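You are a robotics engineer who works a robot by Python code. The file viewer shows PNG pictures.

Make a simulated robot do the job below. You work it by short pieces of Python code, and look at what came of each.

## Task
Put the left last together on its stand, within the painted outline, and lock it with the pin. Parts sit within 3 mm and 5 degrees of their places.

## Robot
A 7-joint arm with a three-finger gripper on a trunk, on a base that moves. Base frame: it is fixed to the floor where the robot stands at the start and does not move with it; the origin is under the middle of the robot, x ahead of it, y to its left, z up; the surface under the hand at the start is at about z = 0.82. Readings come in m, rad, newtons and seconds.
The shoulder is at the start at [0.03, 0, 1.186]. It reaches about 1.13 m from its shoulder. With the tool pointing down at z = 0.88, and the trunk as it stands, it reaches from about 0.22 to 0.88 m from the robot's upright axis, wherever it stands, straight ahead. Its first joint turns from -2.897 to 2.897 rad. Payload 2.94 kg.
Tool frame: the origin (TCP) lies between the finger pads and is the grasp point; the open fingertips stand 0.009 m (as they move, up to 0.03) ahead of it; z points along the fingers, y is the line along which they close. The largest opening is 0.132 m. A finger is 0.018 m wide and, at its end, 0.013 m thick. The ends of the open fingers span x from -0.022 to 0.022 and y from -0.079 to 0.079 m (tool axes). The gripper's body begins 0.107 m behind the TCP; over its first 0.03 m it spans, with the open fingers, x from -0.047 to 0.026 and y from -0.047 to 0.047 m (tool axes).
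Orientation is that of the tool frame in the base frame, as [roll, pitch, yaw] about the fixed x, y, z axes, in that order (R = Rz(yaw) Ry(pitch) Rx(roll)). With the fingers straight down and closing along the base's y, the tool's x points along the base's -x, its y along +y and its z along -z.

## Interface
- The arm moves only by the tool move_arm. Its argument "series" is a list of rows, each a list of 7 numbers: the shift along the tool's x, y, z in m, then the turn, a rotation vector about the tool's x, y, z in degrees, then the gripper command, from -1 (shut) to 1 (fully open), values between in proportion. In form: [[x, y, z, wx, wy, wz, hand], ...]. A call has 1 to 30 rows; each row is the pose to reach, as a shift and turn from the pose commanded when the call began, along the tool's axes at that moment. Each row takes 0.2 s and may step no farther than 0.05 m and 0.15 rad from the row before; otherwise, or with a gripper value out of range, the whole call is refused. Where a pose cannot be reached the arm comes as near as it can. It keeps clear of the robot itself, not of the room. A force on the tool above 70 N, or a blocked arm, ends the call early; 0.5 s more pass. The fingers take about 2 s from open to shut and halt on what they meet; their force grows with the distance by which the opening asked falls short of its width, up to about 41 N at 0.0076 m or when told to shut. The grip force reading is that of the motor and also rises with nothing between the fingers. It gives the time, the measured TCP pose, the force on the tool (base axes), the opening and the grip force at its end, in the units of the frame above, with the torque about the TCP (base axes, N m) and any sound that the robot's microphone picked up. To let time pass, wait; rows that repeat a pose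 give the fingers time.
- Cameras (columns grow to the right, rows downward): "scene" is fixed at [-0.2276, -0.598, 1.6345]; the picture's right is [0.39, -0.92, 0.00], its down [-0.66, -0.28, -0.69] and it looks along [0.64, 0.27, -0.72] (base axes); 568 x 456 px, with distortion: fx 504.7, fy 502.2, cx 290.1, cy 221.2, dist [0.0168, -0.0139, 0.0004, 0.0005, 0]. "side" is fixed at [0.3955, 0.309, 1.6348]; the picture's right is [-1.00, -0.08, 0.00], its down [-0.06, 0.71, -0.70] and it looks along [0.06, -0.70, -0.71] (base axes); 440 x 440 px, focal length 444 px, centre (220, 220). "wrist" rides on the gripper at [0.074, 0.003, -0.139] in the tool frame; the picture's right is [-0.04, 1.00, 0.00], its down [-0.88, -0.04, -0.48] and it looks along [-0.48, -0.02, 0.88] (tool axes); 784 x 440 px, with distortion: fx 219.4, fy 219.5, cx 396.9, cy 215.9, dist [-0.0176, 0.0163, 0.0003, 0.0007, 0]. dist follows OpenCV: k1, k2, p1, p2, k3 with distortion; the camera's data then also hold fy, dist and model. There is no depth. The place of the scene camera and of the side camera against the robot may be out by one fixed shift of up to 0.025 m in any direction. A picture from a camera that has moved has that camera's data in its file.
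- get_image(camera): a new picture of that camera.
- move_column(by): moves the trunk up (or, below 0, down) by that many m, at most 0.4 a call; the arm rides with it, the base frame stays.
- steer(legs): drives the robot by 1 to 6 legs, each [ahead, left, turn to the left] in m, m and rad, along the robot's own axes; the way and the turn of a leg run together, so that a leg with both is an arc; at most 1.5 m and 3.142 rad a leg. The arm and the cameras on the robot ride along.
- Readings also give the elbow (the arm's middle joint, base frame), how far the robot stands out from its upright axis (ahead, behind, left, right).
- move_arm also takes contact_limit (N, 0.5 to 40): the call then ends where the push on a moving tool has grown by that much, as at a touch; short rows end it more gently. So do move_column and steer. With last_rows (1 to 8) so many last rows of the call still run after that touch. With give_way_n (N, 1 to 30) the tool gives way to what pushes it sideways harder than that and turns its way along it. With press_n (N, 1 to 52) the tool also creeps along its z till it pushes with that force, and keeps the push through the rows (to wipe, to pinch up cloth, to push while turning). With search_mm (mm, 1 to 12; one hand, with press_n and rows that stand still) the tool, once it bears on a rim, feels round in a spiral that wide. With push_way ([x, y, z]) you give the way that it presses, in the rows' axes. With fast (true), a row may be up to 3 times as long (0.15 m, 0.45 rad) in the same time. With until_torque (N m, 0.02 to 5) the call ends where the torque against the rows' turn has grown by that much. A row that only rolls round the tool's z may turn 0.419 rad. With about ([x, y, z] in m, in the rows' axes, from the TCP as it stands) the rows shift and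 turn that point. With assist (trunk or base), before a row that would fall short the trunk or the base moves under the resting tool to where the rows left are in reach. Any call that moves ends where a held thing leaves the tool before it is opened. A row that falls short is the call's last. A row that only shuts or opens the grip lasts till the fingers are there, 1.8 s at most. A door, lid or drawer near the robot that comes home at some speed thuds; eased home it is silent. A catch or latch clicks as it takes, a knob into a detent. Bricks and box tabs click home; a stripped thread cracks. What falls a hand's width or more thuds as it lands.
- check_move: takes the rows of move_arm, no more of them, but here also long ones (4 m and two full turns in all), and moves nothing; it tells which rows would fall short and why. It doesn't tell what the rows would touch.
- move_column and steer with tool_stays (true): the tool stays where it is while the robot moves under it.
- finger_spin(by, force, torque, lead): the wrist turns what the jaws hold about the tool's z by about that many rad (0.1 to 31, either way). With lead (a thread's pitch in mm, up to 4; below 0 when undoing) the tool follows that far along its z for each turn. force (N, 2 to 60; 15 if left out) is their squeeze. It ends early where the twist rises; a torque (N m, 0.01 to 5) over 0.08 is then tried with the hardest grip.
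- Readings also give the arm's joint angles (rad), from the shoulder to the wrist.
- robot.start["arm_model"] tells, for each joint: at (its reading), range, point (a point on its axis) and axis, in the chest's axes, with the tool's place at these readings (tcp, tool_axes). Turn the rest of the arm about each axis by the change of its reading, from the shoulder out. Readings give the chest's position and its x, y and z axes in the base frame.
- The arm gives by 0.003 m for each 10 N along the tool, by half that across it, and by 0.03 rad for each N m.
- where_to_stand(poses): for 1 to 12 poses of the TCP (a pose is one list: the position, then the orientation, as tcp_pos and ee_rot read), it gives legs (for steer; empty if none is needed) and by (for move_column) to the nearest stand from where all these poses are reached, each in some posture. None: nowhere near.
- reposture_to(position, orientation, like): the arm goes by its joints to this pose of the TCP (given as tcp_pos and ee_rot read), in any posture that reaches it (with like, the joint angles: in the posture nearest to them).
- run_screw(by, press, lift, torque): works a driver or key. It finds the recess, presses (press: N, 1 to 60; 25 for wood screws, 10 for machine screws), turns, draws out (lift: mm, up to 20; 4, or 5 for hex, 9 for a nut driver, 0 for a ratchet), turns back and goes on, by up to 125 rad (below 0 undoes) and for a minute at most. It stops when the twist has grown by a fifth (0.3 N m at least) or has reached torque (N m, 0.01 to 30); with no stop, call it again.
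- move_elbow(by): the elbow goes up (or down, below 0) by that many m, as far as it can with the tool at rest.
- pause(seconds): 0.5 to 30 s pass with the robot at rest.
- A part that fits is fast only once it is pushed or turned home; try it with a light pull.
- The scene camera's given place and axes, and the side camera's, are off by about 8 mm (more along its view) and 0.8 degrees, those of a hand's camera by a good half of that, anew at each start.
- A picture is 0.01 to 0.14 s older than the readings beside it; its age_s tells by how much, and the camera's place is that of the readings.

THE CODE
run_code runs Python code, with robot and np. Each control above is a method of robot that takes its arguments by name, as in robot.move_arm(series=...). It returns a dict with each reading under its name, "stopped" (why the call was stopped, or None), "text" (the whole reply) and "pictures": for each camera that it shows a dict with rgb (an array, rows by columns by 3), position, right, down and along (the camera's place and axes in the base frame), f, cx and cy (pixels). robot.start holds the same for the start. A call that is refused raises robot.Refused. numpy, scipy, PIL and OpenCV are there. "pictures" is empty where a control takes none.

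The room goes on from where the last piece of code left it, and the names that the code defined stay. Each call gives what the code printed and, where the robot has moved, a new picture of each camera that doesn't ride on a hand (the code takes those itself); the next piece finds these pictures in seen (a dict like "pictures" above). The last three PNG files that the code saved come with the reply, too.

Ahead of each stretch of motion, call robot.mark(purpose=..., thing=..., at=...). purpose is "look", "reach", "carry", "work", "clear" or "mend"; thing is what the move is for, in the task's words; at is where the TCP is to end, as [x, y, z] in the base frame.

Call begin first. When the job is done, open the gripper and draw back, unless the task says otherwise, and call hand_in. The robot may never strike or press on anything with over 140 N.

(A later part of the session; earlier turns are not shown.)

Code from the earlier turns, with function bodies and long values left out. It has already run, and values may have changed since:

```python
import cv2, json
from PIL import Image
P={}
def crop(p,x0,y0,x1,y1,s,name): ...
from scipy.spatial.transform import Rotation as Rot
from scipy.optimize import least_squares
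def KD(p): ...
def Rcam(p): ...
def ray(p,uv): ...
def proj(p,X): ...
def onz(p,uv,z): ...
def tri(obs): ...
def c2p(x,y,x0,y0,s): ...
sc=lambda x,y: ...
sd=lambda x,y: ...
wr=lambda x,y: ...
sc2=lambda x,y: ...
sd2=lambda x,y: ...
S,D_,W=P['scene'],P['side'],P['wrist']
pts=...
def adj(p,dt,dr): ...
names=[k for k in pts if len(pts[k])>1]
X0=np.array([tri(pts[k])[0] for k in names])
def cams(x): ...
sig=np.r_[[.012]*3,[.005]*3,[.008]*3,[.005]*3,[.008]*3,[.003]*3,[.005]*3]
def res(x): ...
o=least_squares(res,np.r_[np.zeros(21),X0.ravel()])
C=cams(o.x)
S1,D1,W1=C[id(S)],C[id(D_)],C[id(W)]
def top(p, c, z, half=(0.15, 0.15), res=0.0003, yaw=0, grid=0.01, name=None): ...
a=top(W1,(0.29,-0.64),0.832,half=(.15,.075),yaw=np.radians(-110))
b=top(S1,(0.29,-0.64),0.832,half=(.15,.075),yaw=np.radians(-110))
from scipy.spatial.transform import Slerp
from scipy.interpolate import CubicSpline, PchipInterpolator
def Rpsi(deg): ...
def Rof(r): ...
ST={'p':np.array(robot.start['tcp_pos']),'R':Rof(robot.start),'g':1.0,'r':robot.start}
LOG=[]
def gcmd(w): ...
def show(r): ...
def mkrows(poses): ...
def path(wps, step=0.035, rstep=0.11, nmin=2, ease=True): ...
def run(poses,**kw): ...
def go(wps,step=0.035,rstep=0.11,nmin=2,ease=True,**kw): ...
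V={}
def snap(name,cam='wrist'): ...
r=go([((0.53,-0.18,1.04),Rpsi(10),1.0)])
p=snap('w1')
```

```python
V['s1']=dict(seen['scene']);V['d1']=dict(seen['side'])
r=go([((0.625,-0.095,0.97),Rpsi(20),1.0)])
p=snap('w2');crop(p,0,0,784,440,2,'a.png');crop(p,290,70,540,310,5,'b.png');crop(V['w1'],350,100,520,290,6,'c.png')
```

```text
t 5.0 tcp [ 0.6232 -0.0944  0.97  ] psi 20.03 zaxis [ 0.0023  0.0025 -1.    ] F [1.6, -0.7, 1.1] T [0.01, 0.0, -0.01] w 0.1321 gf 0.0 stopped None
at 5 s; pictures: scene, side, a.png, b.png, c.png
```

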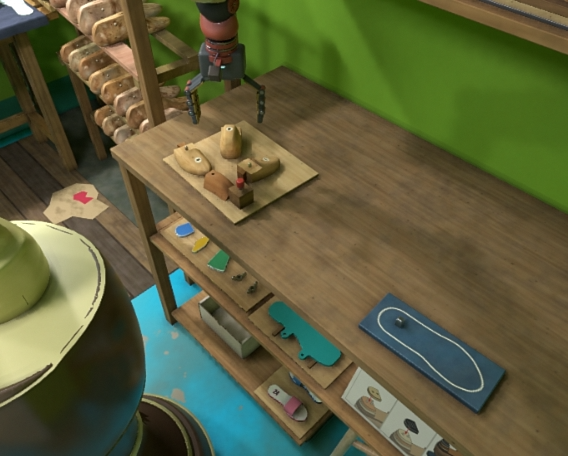

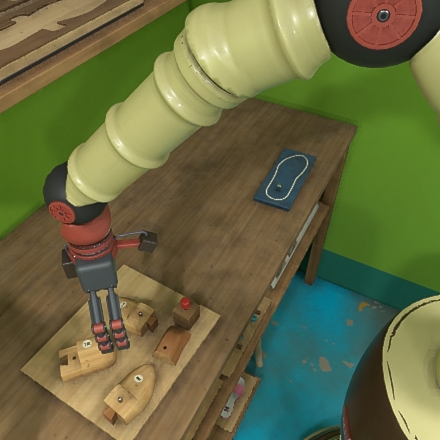

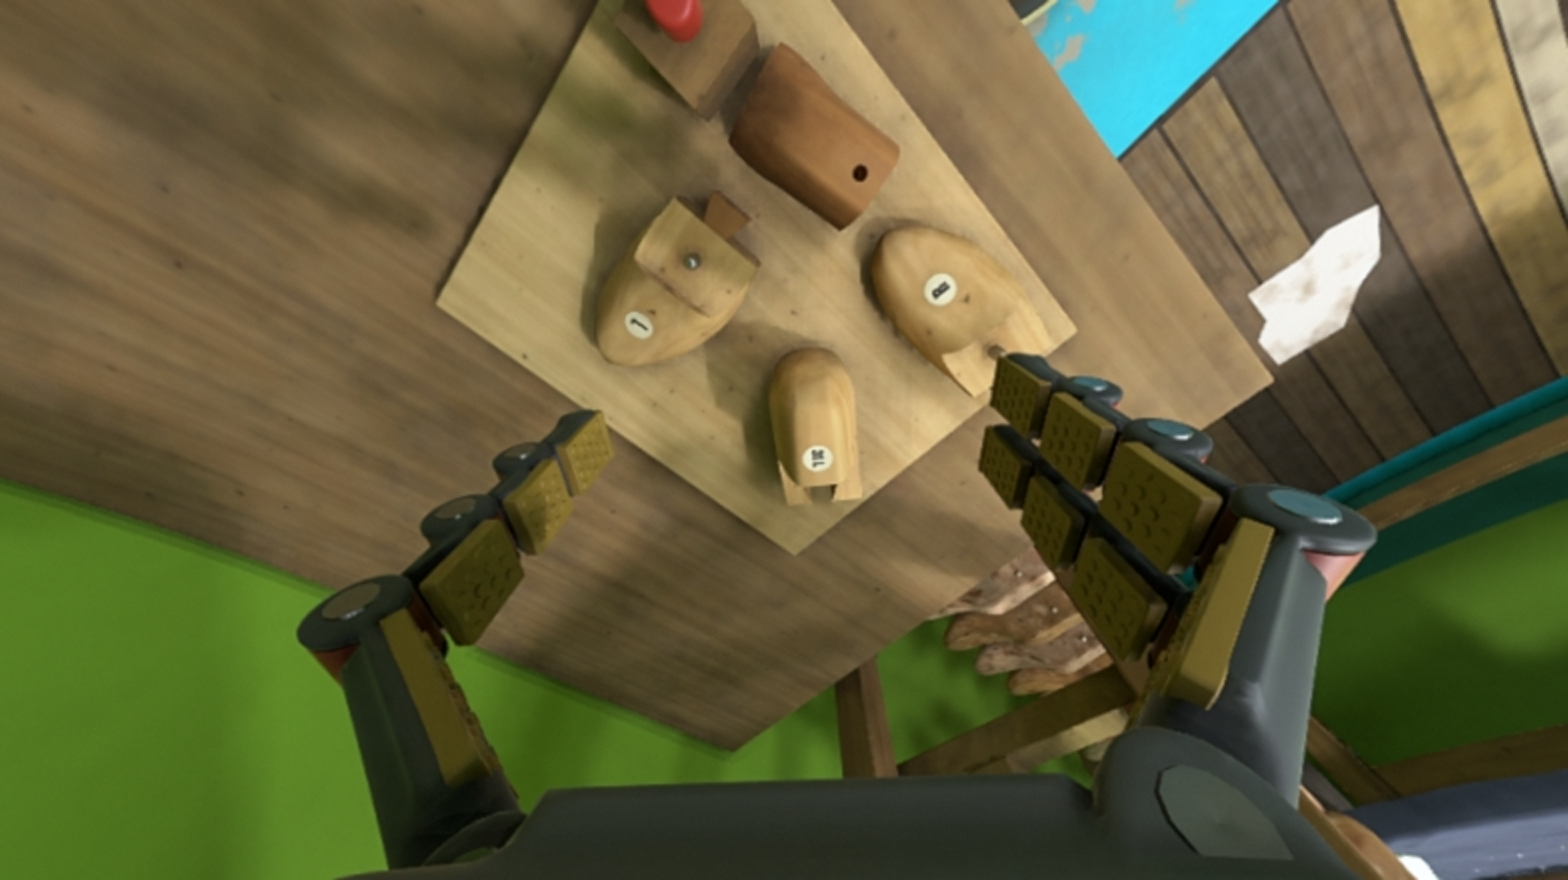

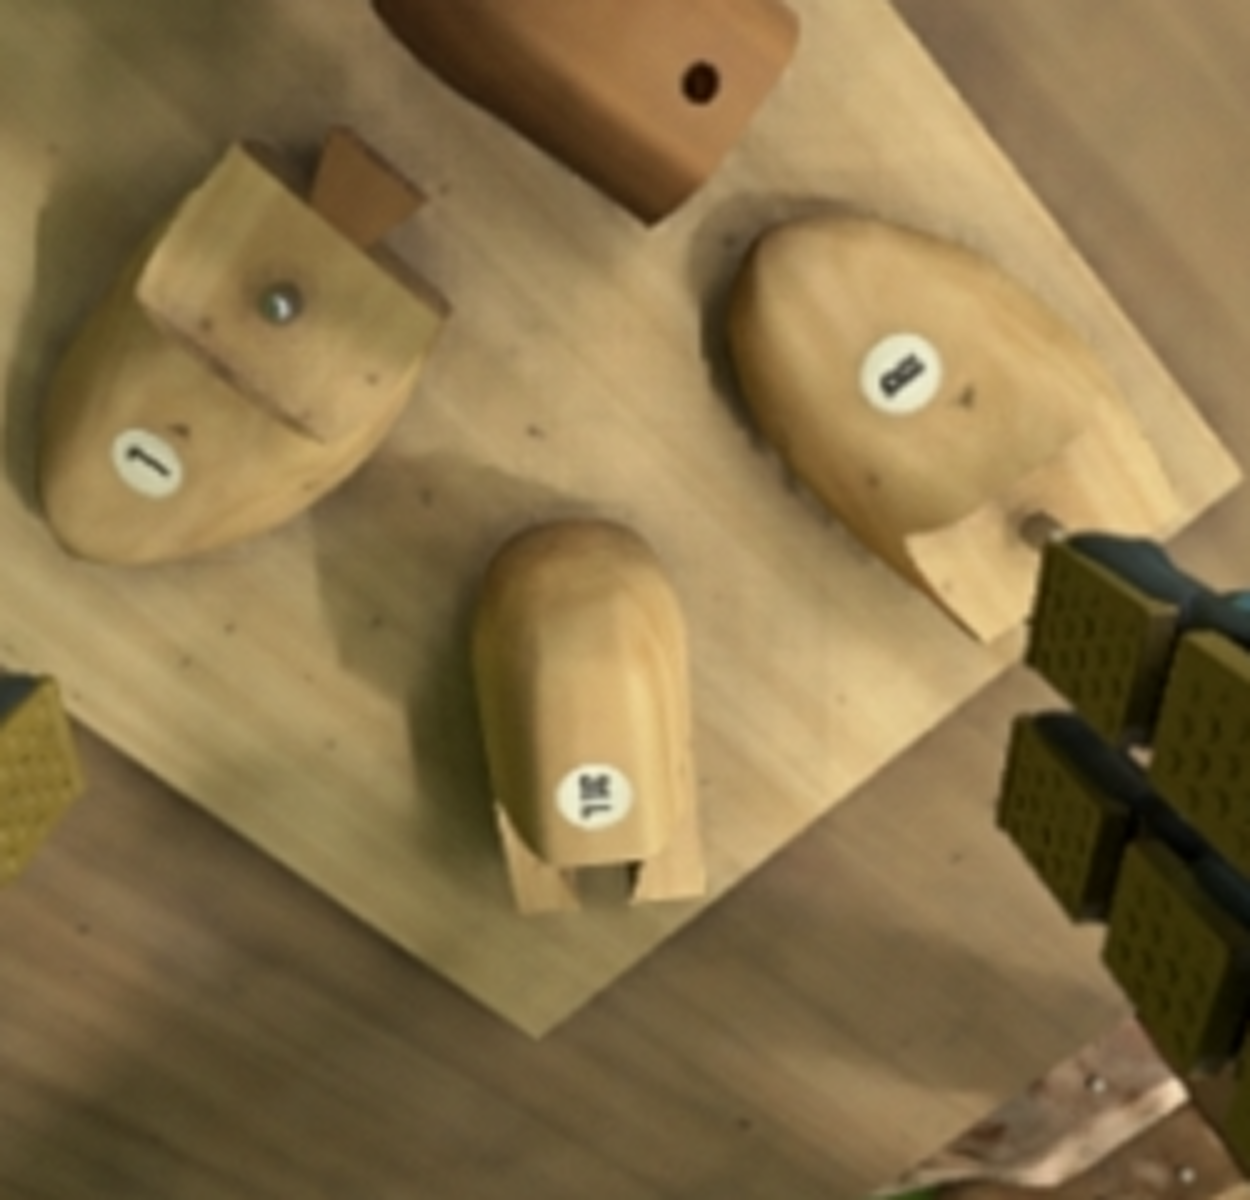

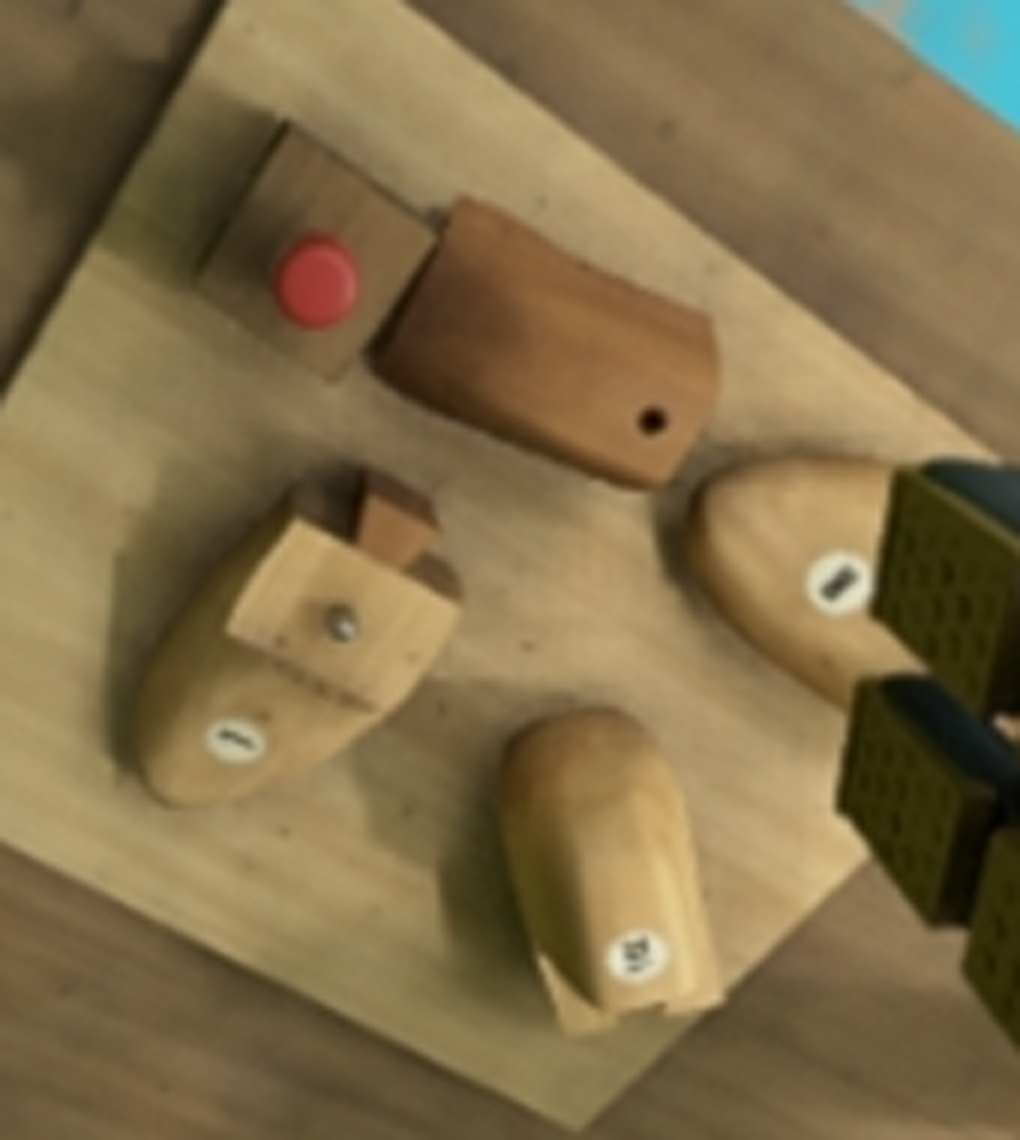

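```python
V['s0']=dict(S);V['d0']=dict(D_);V['s2']=dict(seen['scene']);V['d2']=dict(seen['side'])
def blob(p,uv,rad,kind):
    im=p['rgb'].astype(np.float32);s=8
    x0,y0=int(round(uv[0]))-rad,int(round(uv[1]))-rad
    c=im[y0:y0+2*rad+1,x0:x0+2*rad+1]
    if kind=='white': f=c[...,2]
    elif kind=='dark': f=-c.sum(2)
    elif kind=='red': f=c[...,0]-c[...,1]
    f=cv2.resize(f,None,fx=s,fy=s,interpolation=cv2.INTER_CUBIC)
    bg=np.median(np.r_[f[0],f[-1],f[:,0],f[:,-1]]);hi=np.percentile(f,99 if kind=='dark' else 96)
    m=(f>(bg+hi)/2).astype(np.uint8)
    cs,_=cv2.findContours(m,cv2.RETR_EXTERNAL,cv2.CHAIN_APPROX_NONE)
    cs=[k for k in cs if len(k)>8]
    k=max(cs,key=cv2.contourArea);h=cv2.convexHull(k);M=cv2.moments(h)
    return c2p(M['m10']/M['m00'],M['m01']/M['m00'],x0,y0,s)
w2=lambda x,y:c2p(x,y,290,70,5); w1=lambda x,y:c2p(x,y,350,100,6)
OBS={}
def add(n,v,uv,s=0.5): OBS.setdefault(n,{})[v]=(np.array(uv,float),s)
nm={id(S):'s0',id(D_):'d0',id(W):'w0'}
for k,o_ in pts.items():
    if k in('bC','pin','post'): continue
    for p,uv in o_: add(k,nm[id(p)],uv,0.6)
for n,v,uv,rad,kind in [('Llabel','w2',w2(148,462),10,'white'),('Rlabel','w2',w2(901,374),11,'white'),('Hlabel','w2',w2(594,796),9,'white'),('Bhole','w2',w2(700,83),7,'dark'),
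  ('Llabel','w1',w1(236,740),7,'white'),('Rlabel','w1',w1(839,582),7,'white'),('Hlabel','w1',w1(637,956),7,'white'),('Bhole','w1',w1(653,421),5,'dark'),
  ('Llabel','d0',sd(564,248),6,'white'),('Rlabel','d0',sd(642,617),7,'white'),('Hlabel','d0',sd(385,443),7,'white'),('Bhole','d0',sd(774,463),4,'dark'),
  ('Llabel','s0',sc(694,355),5,'white'),('Rlabel','s0',sc(288,359),5,'white'),('Hlabel','s0',sc(476,174),5,'white'),('Bhole','s0',sc(377,442),3,'dark'),('Llabel','w0',wr(946,514),6,'white')]:
    b=blob(V[v],uv,rad,kind);print(n,v,b,b-uv);add(n,v,b,0.25)
add('bA','w1',wr(793,170),.6);add('bB','w1',wr(638,446),.6);add('bB','w2',wr(437,302),.6)
add('bD','w1',w1(580,1132),.6);add('bD','w2',w2(538,1039),.6);add('bD','d0',sd(54,574),.6);add('bD','w0',wr(1030,589),.7)
add('bC','w2',w2(1243,474),.6);add('bC','s0',sc(78,352),.6)
add('Ldowel','w1',w1(343,626),.6);add('Ldowel','w2',w2(279,305),.6)
add('k1','w1',w1(528,646),.3);add('k1','w2',w2(534,431),.3);add('k1','d0',sd(587,472),.4)
add('k2','w1',w1(442,707),.3);add('k2','w2',w2(426,496),.3)
add('k3','w1',w1(285,831),.3);add('k3','w2',w2(230,627),.3)
add('tc1','w0',wr(1316,423),.6);add('tc1','w1',wr(1251,400),.6);add('tc1','w2',wr(1274,381),.6)
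add('tc2','w0',wr(1003,720),.7);add('tc2','w1',wr(857,737),.7);add('tc2','w2',wr(735,751),.7)
CAL={'s':np.zeros(6),'d':np.zeros(6),'w':np.zeros(6),'pv':{}}
def cam(v,cal=None):
    cal=cal or CAL;p=V[v] if isinstance(v,str) else v
    k=v[0] if isinstance(v,str) else 'w'
    if k=='w':
        e=cal['pv'].get(v,np.zeros(6)) if isinstance(v,str) else np.zeros(6)
        return adj(p,p['Rt']@cal['w'][:3]+e[:3],p['Rt']@cal['w'][3:]+e[3:])
    return adj(p,cal[k][:3],cal[k][3:])
def fproj(p,X):
    K,D=KD(p);Xc=(np.atleast_2d(X)-p['position'])@np.stack([p['right'],p['down'],p['along']],1)
    x=Xc[:,0]/Xc[:,2];y=Xc[:,1]/Xc[:,2];r2=x*x+y*y;k=1+D[0]*r2+D[1]*r2*r2
    return np.c_[K[0,0]*(x*k+2*D[2]*x*y+D[3]*(r2+2*x*x))+K[0,2],K[1,1]*(y*k+D[2]*(r2+2*y*y)+2*D[3]*x*y)+K[1,2]]
PLANES=[['bA','bB','bC','bD','k1','k2','k3'],['s1','s2','s3','s4'],['tc1','tc2'],['Ldowel','Rdowel']]
PT={}
def BA(verbose=True,pvs=(0.0004,0.001)):
    ns=[n for n in OBS if len(OBS[n])>1];ix={n:i for i,n in enumerate(ns)}
    vs=sorted({v for n in ns for v in OBS[n]});ws=[v for v in vs if v[0]=='w']
    X0=np.array([tri([(cam(v),uv) for v,(uv,s) in OBS[n].items()])[0] for n in ns])
    by={v:(np.array([ix[n] for n in ns if v in OBS[n]]),np.array([OBS[n][v][0] for n in ns if v in OBS[n]]),np.array([OBS[n][v][1] for n in ns if v in OBS[n]])) for v in vs}
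    nc=21+6*len(ws)
    sg=np.r_[[.012]*3,[.005]*3,[.008]*3,[.005]*3,[.008]*3,[.003]*3,[.006]*3,np.tile([pvs[0]]*3+[pvs[1]]*3,len(ws))]
    def un(x): return {'s':np.r_[x[0:3]+x[3:6],x[6:9]],'d':np.r_[x[0:3]+x[9:12],x[12:15]],'w':x[15:21],'pv':{v:x[21+6*i:27+6*i] for i,v in enumerate(ws)}}
    def f(x):
        cal=un(x);X=x[nc:].reshape(-1,3);r=[x[:nc]/sg]
        for v in vs:
            i,uv,s=by[v];e=((fproj(cam(v,cal),X[i])-uv)/s[:,None]).ravel();r.append(np.sign(e)*np.sqrt(8*(np.sqrt(1+e*e/4)-1)))
        for pl in PLANES:
            z=np.array([X[ix[n],2] for n in pl if n in ix])
            if len(z)>1: r.append((z-z.mean())/0.0003)
        return np.concatenate(r)
    o=least_squares(f,np.r_[np.zeros(nc),X0.ravel()],x_scale=0.001)
    CAL.update(un(o.x));X=o.x[nc:].reshape(-1,3);PT.update(dict(zip(ns,X)))
    cov=np.linalg.inv(o.jac.T@o.jac);sd_=np.sqrt(np.diag(cov))
    print('cost',o.cost,'n',len(o.fun)-len(o.x));print('wrist',CAL['w'],sd_[15:21]);print('s',CAL['s'],'d',CAL['d'])
    for v in ws: print(v,CAL['pv'][v])
    if verbose:
        for n in ns:
            if n[0]!='_': print(n,PT[n],{v:tuple(np.round(fproj(cam(v),PT[n])[0]-uv,1).tolist()) for v,(uv,s) in OBS[n].items()})
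BA()
```

```text
Llabel w2 [318.9031 162.2075] [-0.2969  0.2075]
Rlabel w2 [469.9196 144.2371] [ 0.1196 -0.1629]
Hlabel w2 [408.479  228.7406] [ 0.079  -0.0594]
Bhole w2 [429.6177  86.1782] [ 0.0177 -0.0218]
Llabel w1 [388.8012 223.1087] [-0.1155  0.192 ]
Rlabel w1 [489.4955 196.6477] [0.0788 0.0643]
Hlabel w1 [456.0244 258.9177] [0.2744 0.0011]
Bhole w1 [458.2565 169.7297] [-0.1601 -0.0203]
Llabel d0 [122.2286 304.2069] [-0.1714  0.0069]
Rlabel d0 [138.0719 378.0263] [0.0719 0.0263]
Hlabel d0 [ 86.5838 343.4991] [-0.0162  0.2991]
Bhole d0 [164.473  347.2812] [0.073  0.0812]
Llabel s0 [265.5321 158.8317] [0.2821 0.0817]
Rlabel s0 [197.4992 159.4207] [-0.0841  0.004 ]
Hlabel s0 [227.2054 128.975 ] [-1.7113  0.3917]
Bhole s0 [212.4812 173.4965] [0.0645 0.2465]
Llabel w0 [472.6747 256.7832] [-0.0753  0.0332]
cost 34.20718131604647 n 86
wrist [-0.0019 -0.001   0.0003 -0.0082  0.0009  0.0028] [0.0025 0.0026 0.0029 0.0028 0.0031 0.0031]
s [ 0.0025  0.0045  0.0121 -0.0065 -0.0004 -0.0062] d [ 0.0023  0.0036 -0.0031  0.0005  0.0055  0.0101]
w0 [-0.0001 -0.     -0.0002  0.0006  0.0004 -0.0003]
w1 [ 0.0002 -0.0002  0.0001 -0.0001 -0.0002 -0.0006]
w2 [-0.0001  0.0002  0.0001 -0.0001 -0.0002  0.0007]
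bA [ 0.4401 -0.1915  0.8405] {'s0': (-0.3, -0.3), 'd0': (-0.3, 0.3), 'w0': (-0.1, 0.2), 'w1': (-0.3, -0.4)}
bB [ 0.6703 -0.3026  0.8404] {'s0': (-0.9, 0.1), 'd0': (0.3, 0.3), 'w0': (-0.3, 0.2), 'w1': (-0.0, 0.0), 'w2': (-0.3, 0.2)}
Ldowel [ 0.5958 -0.1553  0.8791] {'s0': (-0.1, 0.4), 'd0': (-0.1, -0.1), 'w0': (0.4, -0.0), 'w1': (-0.1, 0.0), 'w2': (-0.1, 0.0)}
Llabel [ 0.6384 -0.1783  0.8695] {'s0': (-0.0, 0.0), 'd0': (0.0, -0.1), 'w0': (0.0, -0.2), 'w2': (-0.0, 0.1), 'w1': (0.0, -0.0)}
Rdowel [0.5928 0.0149 0.8791] {'s0': (-0.1, 0.2), 'd0': (-0.1, -0.1)}
Rlabel [ 0.5719 -0.0282  0.8695] {'s0': (-0.0, 0.2), 'd0': (0.0, -0.1), 'w2': (-0.0, 0.0), 'w1': (0.1, 0.1)}
Hlabel [ 0.6694 -0.0659  0.9066] {'s0': (1.5, -0.4), 'd0': (0.1, 0.1), 'w2': (0.3, -0.0), 'w1': (-0.2, -0.0)}
Bhole [ 0.5353 -0.0892  0.8743] {'s0': (-0.2, 0.1), 'd0': (-0.1, 0.0), 'w2': (-0.1, -0.1), 'w1': (0.0, 0.2)}
s1 [ 0.2946 -0.5195  0.8441] {'s0': (-0.7, -1.1), 'd0': (-0.2, -0.1), 'w0': (-0.9, -0.3)}
s2 [ 0.3852 -0.5525  0.8442] {'s0': (-1.0, 0.0), 'd0': (0.3, -0.3), 'w0': (-0.7, 0.6)}
s3 [ 0.3026 -0.7807  0.8444] {'s0': (0.5, 0.8), 'd0': (-0.0, -0.1), 'w0': (0.9, -0.0)}
s4 [ 0.2126 -0.7469  0.8443] {'s0': (0.8, -0.3), 'd0': (-0.2, 0.1), 'w0': (0.5, -0.7)}
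bD [ 0.8016 -0.0365  0.8405] {'w1': (-0.1, -0.2), 'w2': (0.3, -0.1), 'd0': (-0.0, 0.1), 'w0': (-0.5, 0.5)}
bC [0.5709 0.0754 0.8405] {'w2': (-0.0, 0.1), 's0': (-0.1, 0.4)}
k1 [ 0.6131 -0.0968  0.8405] {'w1': (-0.0, -0.1), 'w2': (0.0, 0.0), 'd0': (-0.0, -0.1)}
k2 [ 0.6363 -0.1178  0.8405] {'w1': (-0.0, 0.1), 'w2': (0.0, -0.0)}
k3 [ 0.6858 -0.1584  0.8405] {'w1': (-0.1, 0.0), 'w2': (0.1, -0.0)}
tc1 [0.5628 0.2317 0.8308] {'w0': (0.0, -0.1), 'w1': (0.3, 0.4), 'w2': (-0.2, -0.3)}
tc2 [ 1.1345 -0.0085  0.8308] {'w0': (-0.1, -0.0), 'w1': (0.1, -0.5), 'w2': (-0.0, 0.4)}
at 5 s; pictures: none, as the robot has not moved
```

```python
add('Hlabel','s0',sc(476,174),0.4)
def overlay(v,polys,box,s,name,cal=None,dots=True):
    p=cam(v,cal) if not isinstance(v,dict) else v
    x0,y0,x1,y1=box;c=cv2.resize(p['rgb'][y0:y1,x0:x1],None,fx=s,fy=s,interpolation=cv2.INTER_CUBIC).copy()
    cols=[(255,0,255),(0,255,255),(255,255,0),(0,255,0),(255,80,80),(120,120,255)]
    for i,q in enumerate(polys):
        uv=(fproj(p,np.array(q,float))-[x0,y0]+.5)*s-.5
        if len(uv)>1: cv2.polylines(c,[np.round(uv*16).astype(np.int32)],False,cols[i%6],1,cv2.LINE_AA,4)
        else: cv2.circle(c,tuple(np.round(uv[0]*16).astype(int).tolist()),48,cols[i%6],1,cv2.LINE_AA,4)
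    if name: Image.fromarray(c).save(name)
    return c
def fing(v):
    p=V[v] if v[0]=='w' else V['w'+v[1:]];out=[]
    for xa,xb,sg in[(-.009,.009,-1),(.004,.022,1),(-.022,-.004,1)]:
        q=np.array([[xa,sg*.066,-.01],[xa,sg*.066,.009],[xb,sg*.066,.009],[xb,sg*.066,-.01],[xb,sg*.066,.009],[xb,sg*.079,.009],[xa,sg*.079,.009],[xa,sg*.066,.009]])
        out.append(p['tcp']+q@p['Rt'].T)
    return out
a=overlay('w1',fing('w1'),(250,170,320,270),9,None);b=overlay('w1',fing('w1'),(475,170,545,270),9,None)
Image.fromarray(np.hstack([a,b])).save('a.png')
a=overlay('d0',fing('d0'),(235,150,290,200),10,None);b=overlay('d1',fing('d1'),(145,250,200,300),10,None)
Image.fromarray(np.hstack([a,b])).save('b.png')
a=overlay('s0',fing('s0'),(225,110,350,175),9,None);b=overlay('s1',fing('s1'),(180,80,305,145),9,None)
Image.fromarray(np.vstack([a,b])).save('c.png')
```

```text
at 5 s; pictures: a.png, b.png, c.png
```

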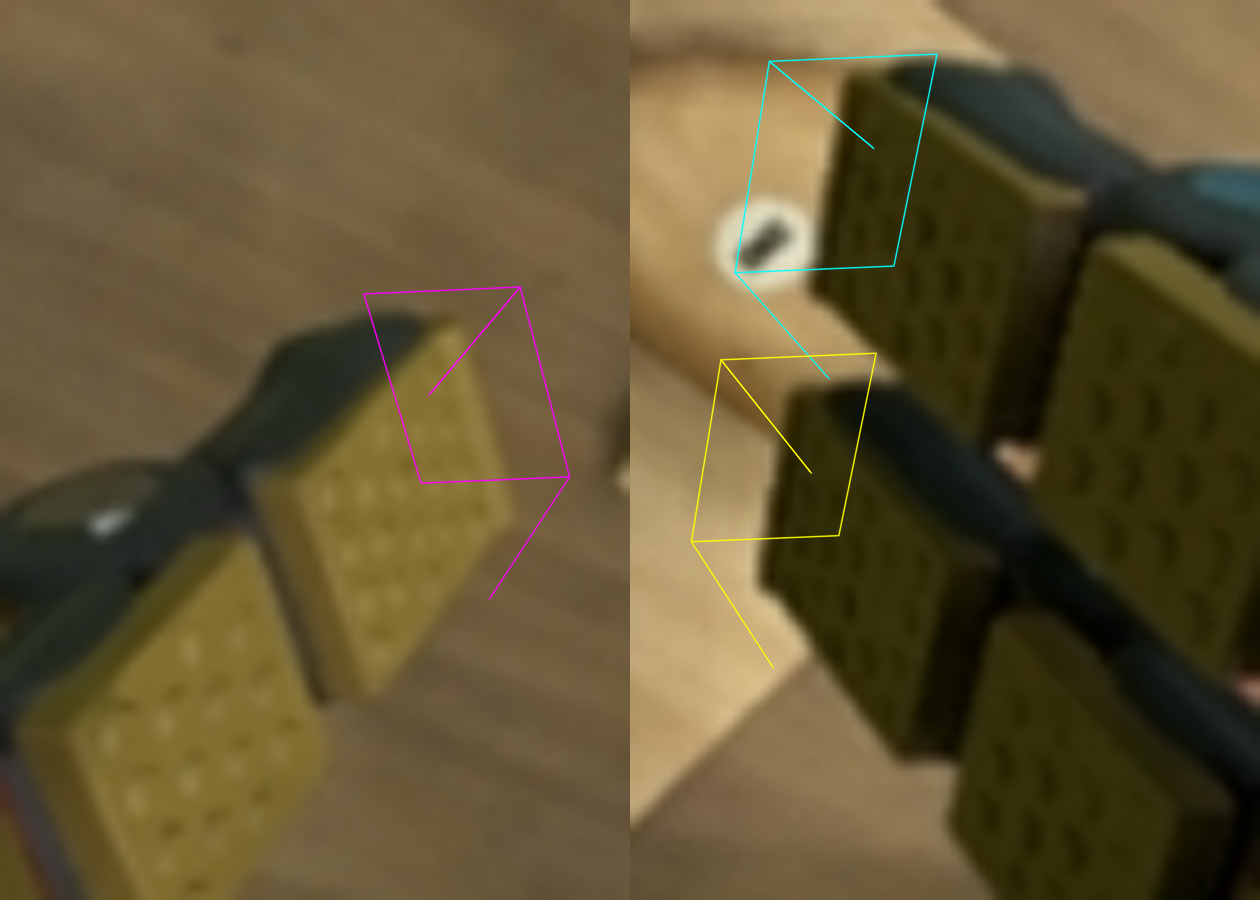

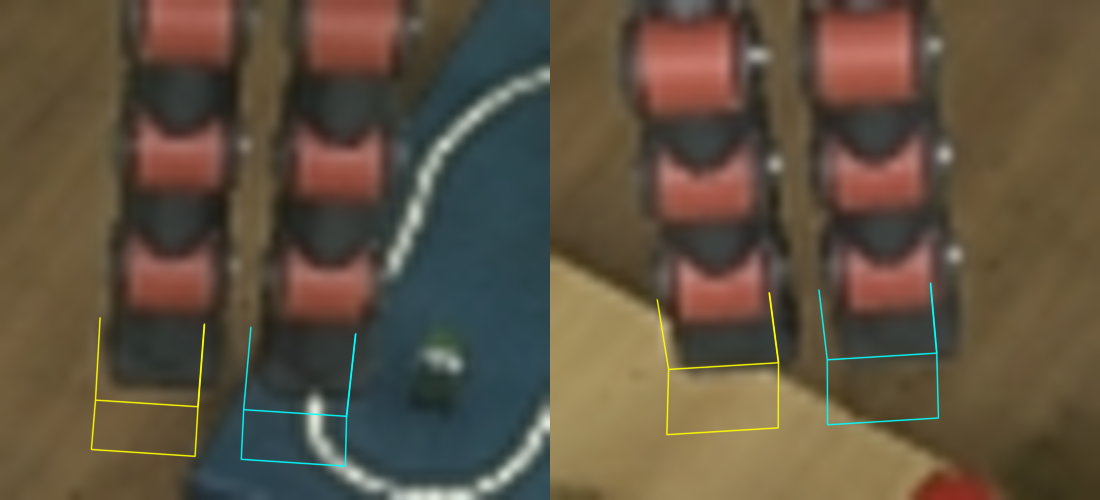

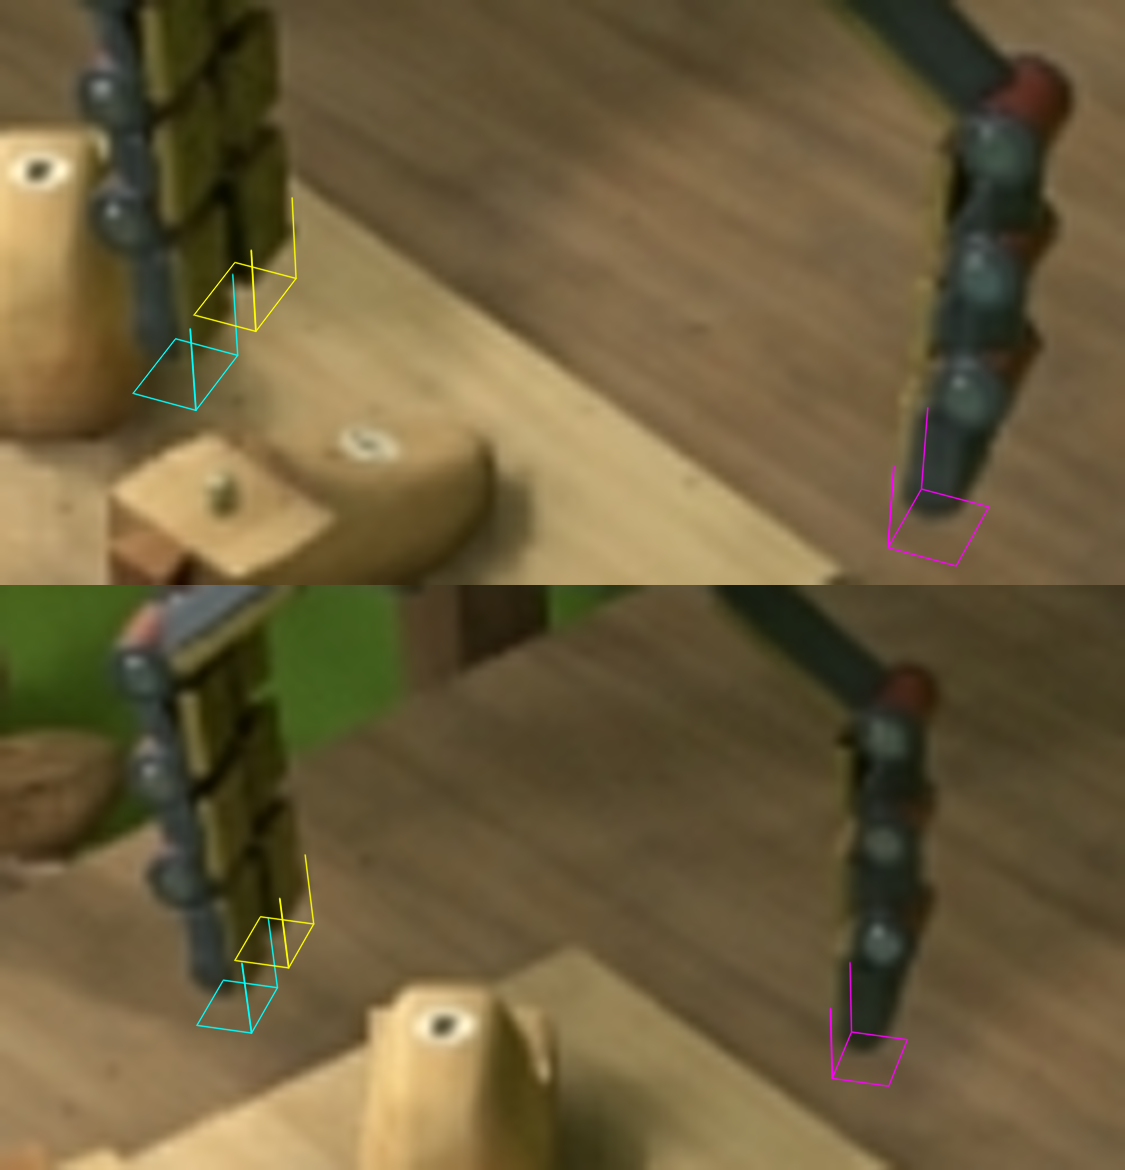

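```python
fl=lambda x,y:c2p(x,y,250,170,9);fr=lambda x,y:c2p(x-630,y,475,170,9)
TOOLPTS=[((.009,-.066),fl(457,316)),((-.009,-.066),fl(515,523)),((.022,.066),fr(848,74)),((.004,.066),fr(811,293)),((-.004,.066),fr(790,391)),((-.022,.066),fr(757,584))]
def BA(verbose=True,pvs=(0.0004,0.001)):
    ns=[n for n in OBS if len(OBS[n])>1];ix={n:i for i,n in enumerate(ns)}
    vs=sorted({v for n in ns for v in OBS[n]});ws=[v for v in vs if v[0]=='w']
    X0=np.array([tri([(cam(v),uv) for v,(uv,s) in OBS[n].items()])[0] for n in ns])
    by={v:(np.array([ix[n] for n in ns if v in OBS[n]]),np.array([OBS[n][v][0] for n in ns if v in OBS[n]]),np.array([OBS[n][v][1] for n in ns if v in OBS[n]])) for v in vs}
    nc=23+6*len(ws)
    sg=np.r_[[.012]*3,[.005,.005,.008],[.008]*3,[.005,.005,.008],[.008]*3,[.004,.004,.008],[.006]*3,.001,.0004,np.tile([pvs[0]]*3+[pvs[1]]*3,len(ws))]
    def un(x): return {'s':np.r_[x[0:3]+x[3:6],x[6:9]],'d':np.r_[x[0:3]+x[9:12],x[12:15]],'w':x[15:21],'pv':{v:x[23+6*i:29+6*i] for i,v in enumerate(ws)}}
    def ft(x,cal):
        p=V['w1'];q=np.array([[a,b+np.sign(b)*x[22],.008+x[21]] for (a,b),uv in TOOLPTS])
        return fproj(cam(p,cal),p['tcp']+q@p['Rt'].T)-np.array([uv for _,uv in TOOLPTS])
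    def f(x):
        cal=un(x);X=x[nc:].reshape(-1,3);r=[x[:nc]/sg,ft(x,cal).ravel()/0.6]
        for v in vs:
            i,uv,s=by[v];e=((fproj(cam(v,cal),X[i])-uv)/s[:,None]).ravel();r.append(np.sign(e)*np.sqrt(8*(np.sqrt(1+e*e/4)-1)))
        for pl in PLANES:
            z=np.array([X[ix[n],2] for n in pl if n in ix])
            if len(z)>1: r.append((z-z.mean())/0.0003)
        return np.concatenate(r)
    o=least_squares(f,np.r_[np.zeros(nc),X0.ravel()],x_scale=0.001)
    CAL.update(un(o.x));X=o.x[nc:].reshape(-1,3);PT.update(dict(zip(ns,X)))
    cov=np.linalg.inv(o.jac.T@o.jac);sd_=np.sqrt(np.diag(cov))
    print('cost',o.cost,'n',len(o.fun)-len(o.x));print('wrist',CAL['w'],sd_[15:21],o.x[21:23]);print('s',CAL['s'],'d',CAL['d']);print('tips',np.round(ft(o.x,CAL),1).tolist())
    for v in ws: print(v,CAL['pv'][v])
    if verbose:
        for n in ns:
            if n[0]!='_': print(n,PT[n],{v:tuple(np.round(fproj(cam(v),PT[n])[0]-uv,1).tolist()) for v,(uv,s) in OBS[n].items()})
BA()
a=overlay('d0',fing('d0'),(235,150,290,200),10,None);b=overlay('d1',fing('d1'),(145,250,200,300),10,None)
Image.fromarray(np.hstack([a,b])).save('b.png')
a=overlay('s0',fing('s0'),(225,110,350,175),9,None);b=overlay('s1',fing('s1'),(180,80,305,145),9,None)
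Image.fromarray(np.vstack([a,b])).save('c.png')
```

```text
cost 24.10319005933858 n 98
wrist [-0.0055 -0.0022  0.0109 -0.0108  0.0027  0.0034] [0.0006 0.0005 0.0013 0.0024 0.0027 0.0019] [-0.0002  0.0002]
s [ 0.0057  0.0051  0.0046 -0.0072  0.0023 -0.0066] d [ 0.0049  0.0053 -0.0137  0.0001  0.0046  0.0094]
tips [[0.2, 0.0], [-0.0, -0.4], [0.2, -0.4], [-0.3, 0.6], [0.1, 0.1], [-0.1, 0.2]]
w0 [-0.0002  0.     -0.0002  0.0005  0.0005  0.0001]
w1 [ 0.0002 -0.0001  0.0001  0.     -0.0002 -0.0005]
w2 [-0.      0.0001  0.     -0.0003 -0.0003  0.0005]
bA [ 0.4431 -0.1911  0.8287] {'s0': (-0.2, -0.3), 'd0': (-0.2, 0.3), 'w0': (-0.0, 0.1), 'w1': (-0.3, -0.3)}
bB [ 0.6736 -0.3026  0.8287] {'s0': (-0.8, 0.0), 'd0': (0.4, 0.3), 'w0': (-0.3, 0.3), 'w1': (-0.0, 0.1), 'w2': (-0.3, 0.2)}
Ldowel [ 0.5992 -0.1551  0.8674] {'s0': (0.1, 0.3), 'd0': (-0.1, -0.1), 'w0': (0.5, -0.1), 'w1': (-0.0, 0.0), 'w2': (-0.1, 0.0)}
Llabel [ 0.6419 -0.1781  0.8577] {'s0': (0.2, -0.1), 'd0': (0.1, -0.1), 'w0': (0.1, -0.2), 'w2': (0.0, 0.1), 'w1': (0.1, -0.0)}
Rdowel [0.5962 0.0157 0.8674] {'s0': (-0.0, 0.1), 'd0': (-0.0, 0.0)}
Rlabel [ 0.5754 -0.0274  0.8579] {'s0': (0.1, 0.0), 'd0': (0.0, 0.0), 'w2': (-0.0, -0.0), 'w1': (0.1, 0.0)}
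Hlabel [ 0.6733 -0.0656  0.8951] {'s0': (0.0, -0.2), 'd0': (0.0, 0.0), 'w2': (0.1, -0.0), 'w1': (-0.2, 0.0)}
Bhole [ 0.5386 -0.0886  0.8627] {'s0': (-0.0, 0.1), 'd0': (-0.1, 0.0), 'w2': (-0.1, -0.1), 'w1': (0.1, 0.1)}
s1 [ 0.2973 -0.5197  0.8323] {'s0': (-0.6, -0.9), 'd0': (-0.2, -0.1), 'w0': (-0.8, -0.3)}
s2 [ 0.388  -0.5528  0.8324] {'s0': (-1.0, 0.1), 'd0': (0.3, -0.3), 'w0': (-0.6, 0.7)}
s3 [ 0.3054 -0.7814  0.8325] {'s0': (0.4, 0.8), 'd0': (-0.1, -0.1), 'w0': (0.7, 0.0)}
s4 [ 0.2151 -0.7475  0.8324] {'s0': (0.6, -0.3), 'd0': (-0.3, 0.0), 'w0': (0.4, -0.6)}
bD [ 0.8055 -0.036   0.8287] {'w1': (-0.1, -0.1), 'w2': (0.3, -0.1), 'd0': (-0.0, 0.1), 'w0': (-0.6, 0.5)}
bC [0.5744 0.0768 0.8287] {'w2': (-0.1, 0.1), 's0': (-0.1, 0.2)}
k1 [ 0.6166 -0.0963  0.8287] {'w1': (-0.0, -0.1), 'w2': (0.0, 0.0), 'd0': (-0.0, -0.0)}
k2 [ 0.6398 -0.1174  0.8287] {'w1': (-0.0, 0.1), 'w2': (0.0, -0.0)}
k3 [ 0.6893 -0.1582  0.8287] {'w1': (-0.1, 0.1), 'w2': (0.1, -0.0)}
tc1 [0.5664 0.2333 0.8197] {'w0': (0.0, -0.1), 'w1': (0.2, 0.4), 'w2': (-0.2, -0.2)}
tc2 [ 1.1363 -0.0088  0.8197] {'w0': (-0.0, -0.1), 'w1': (0.1, -0.5), 'w2': (-0.1, 0.5)}
at 5 s; pictures: b.png, c.png
```

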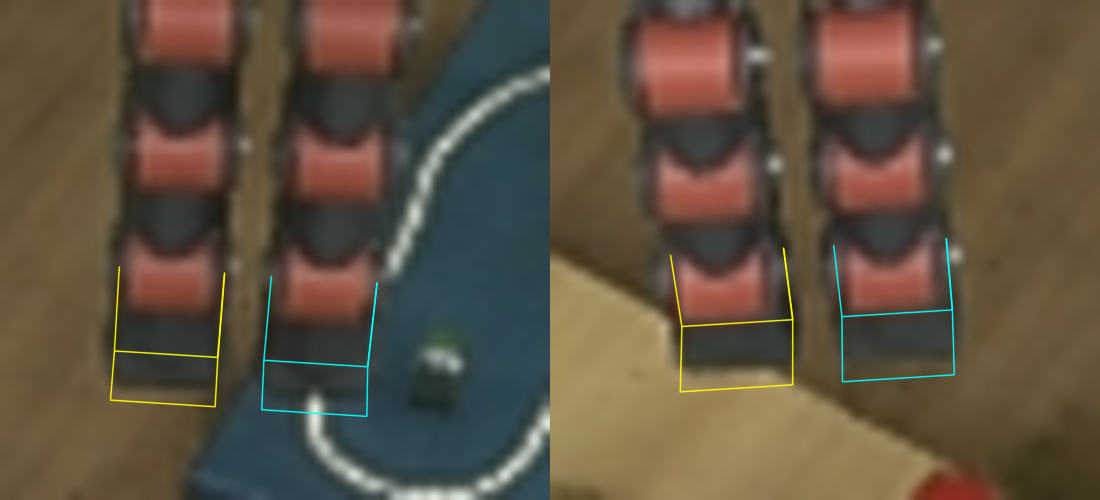

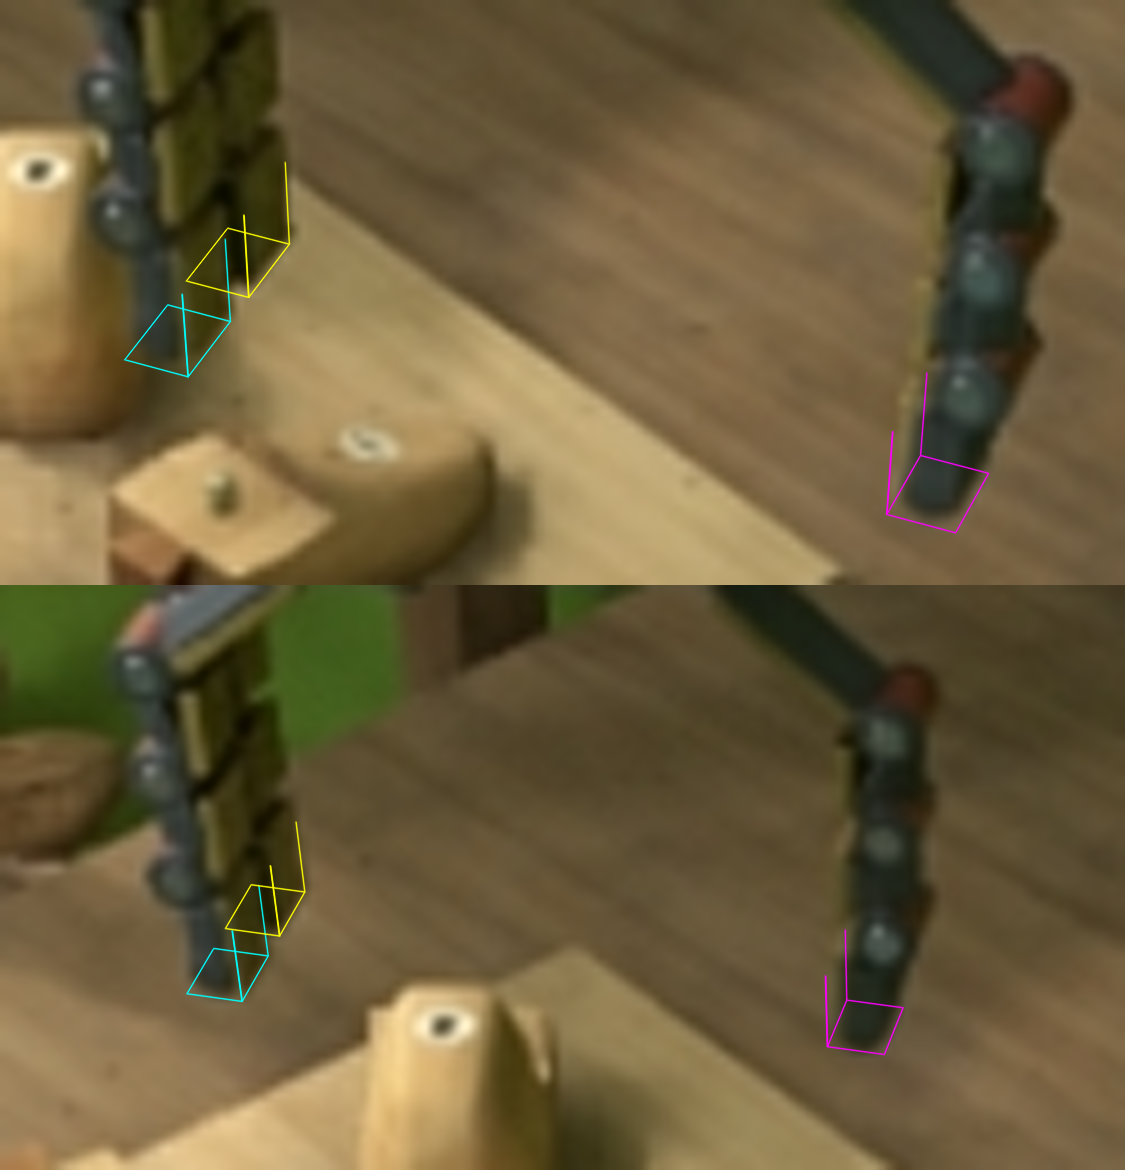

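```python
def zoom(v,box,s,name=None,gain=1.0,tick=5):
    p=V[v] if isinstance(v,str) else v
    x0,y0,x1,y1=box;c=cv2.resize(p['rgb'][y0:y1,x0:x1],None,fx=s,fy=s,interpolation=cv2.INTER_LANCZOS4)
    c=np.clip(255*(c/255.)**(1/gain),0,255).astype(np.uint8).copy()
    if name: Image.fromarray(c).save(name)
    return c
zoom('d0',(52,328,122,388),16,'a.png');zoom('w2',(375,165,440,260),12,'b.png')
zoom('s2',(210,115,255,165),18,'c.png')
```

```text
at 5 s; pictures: a.png, b.png, c.png
```

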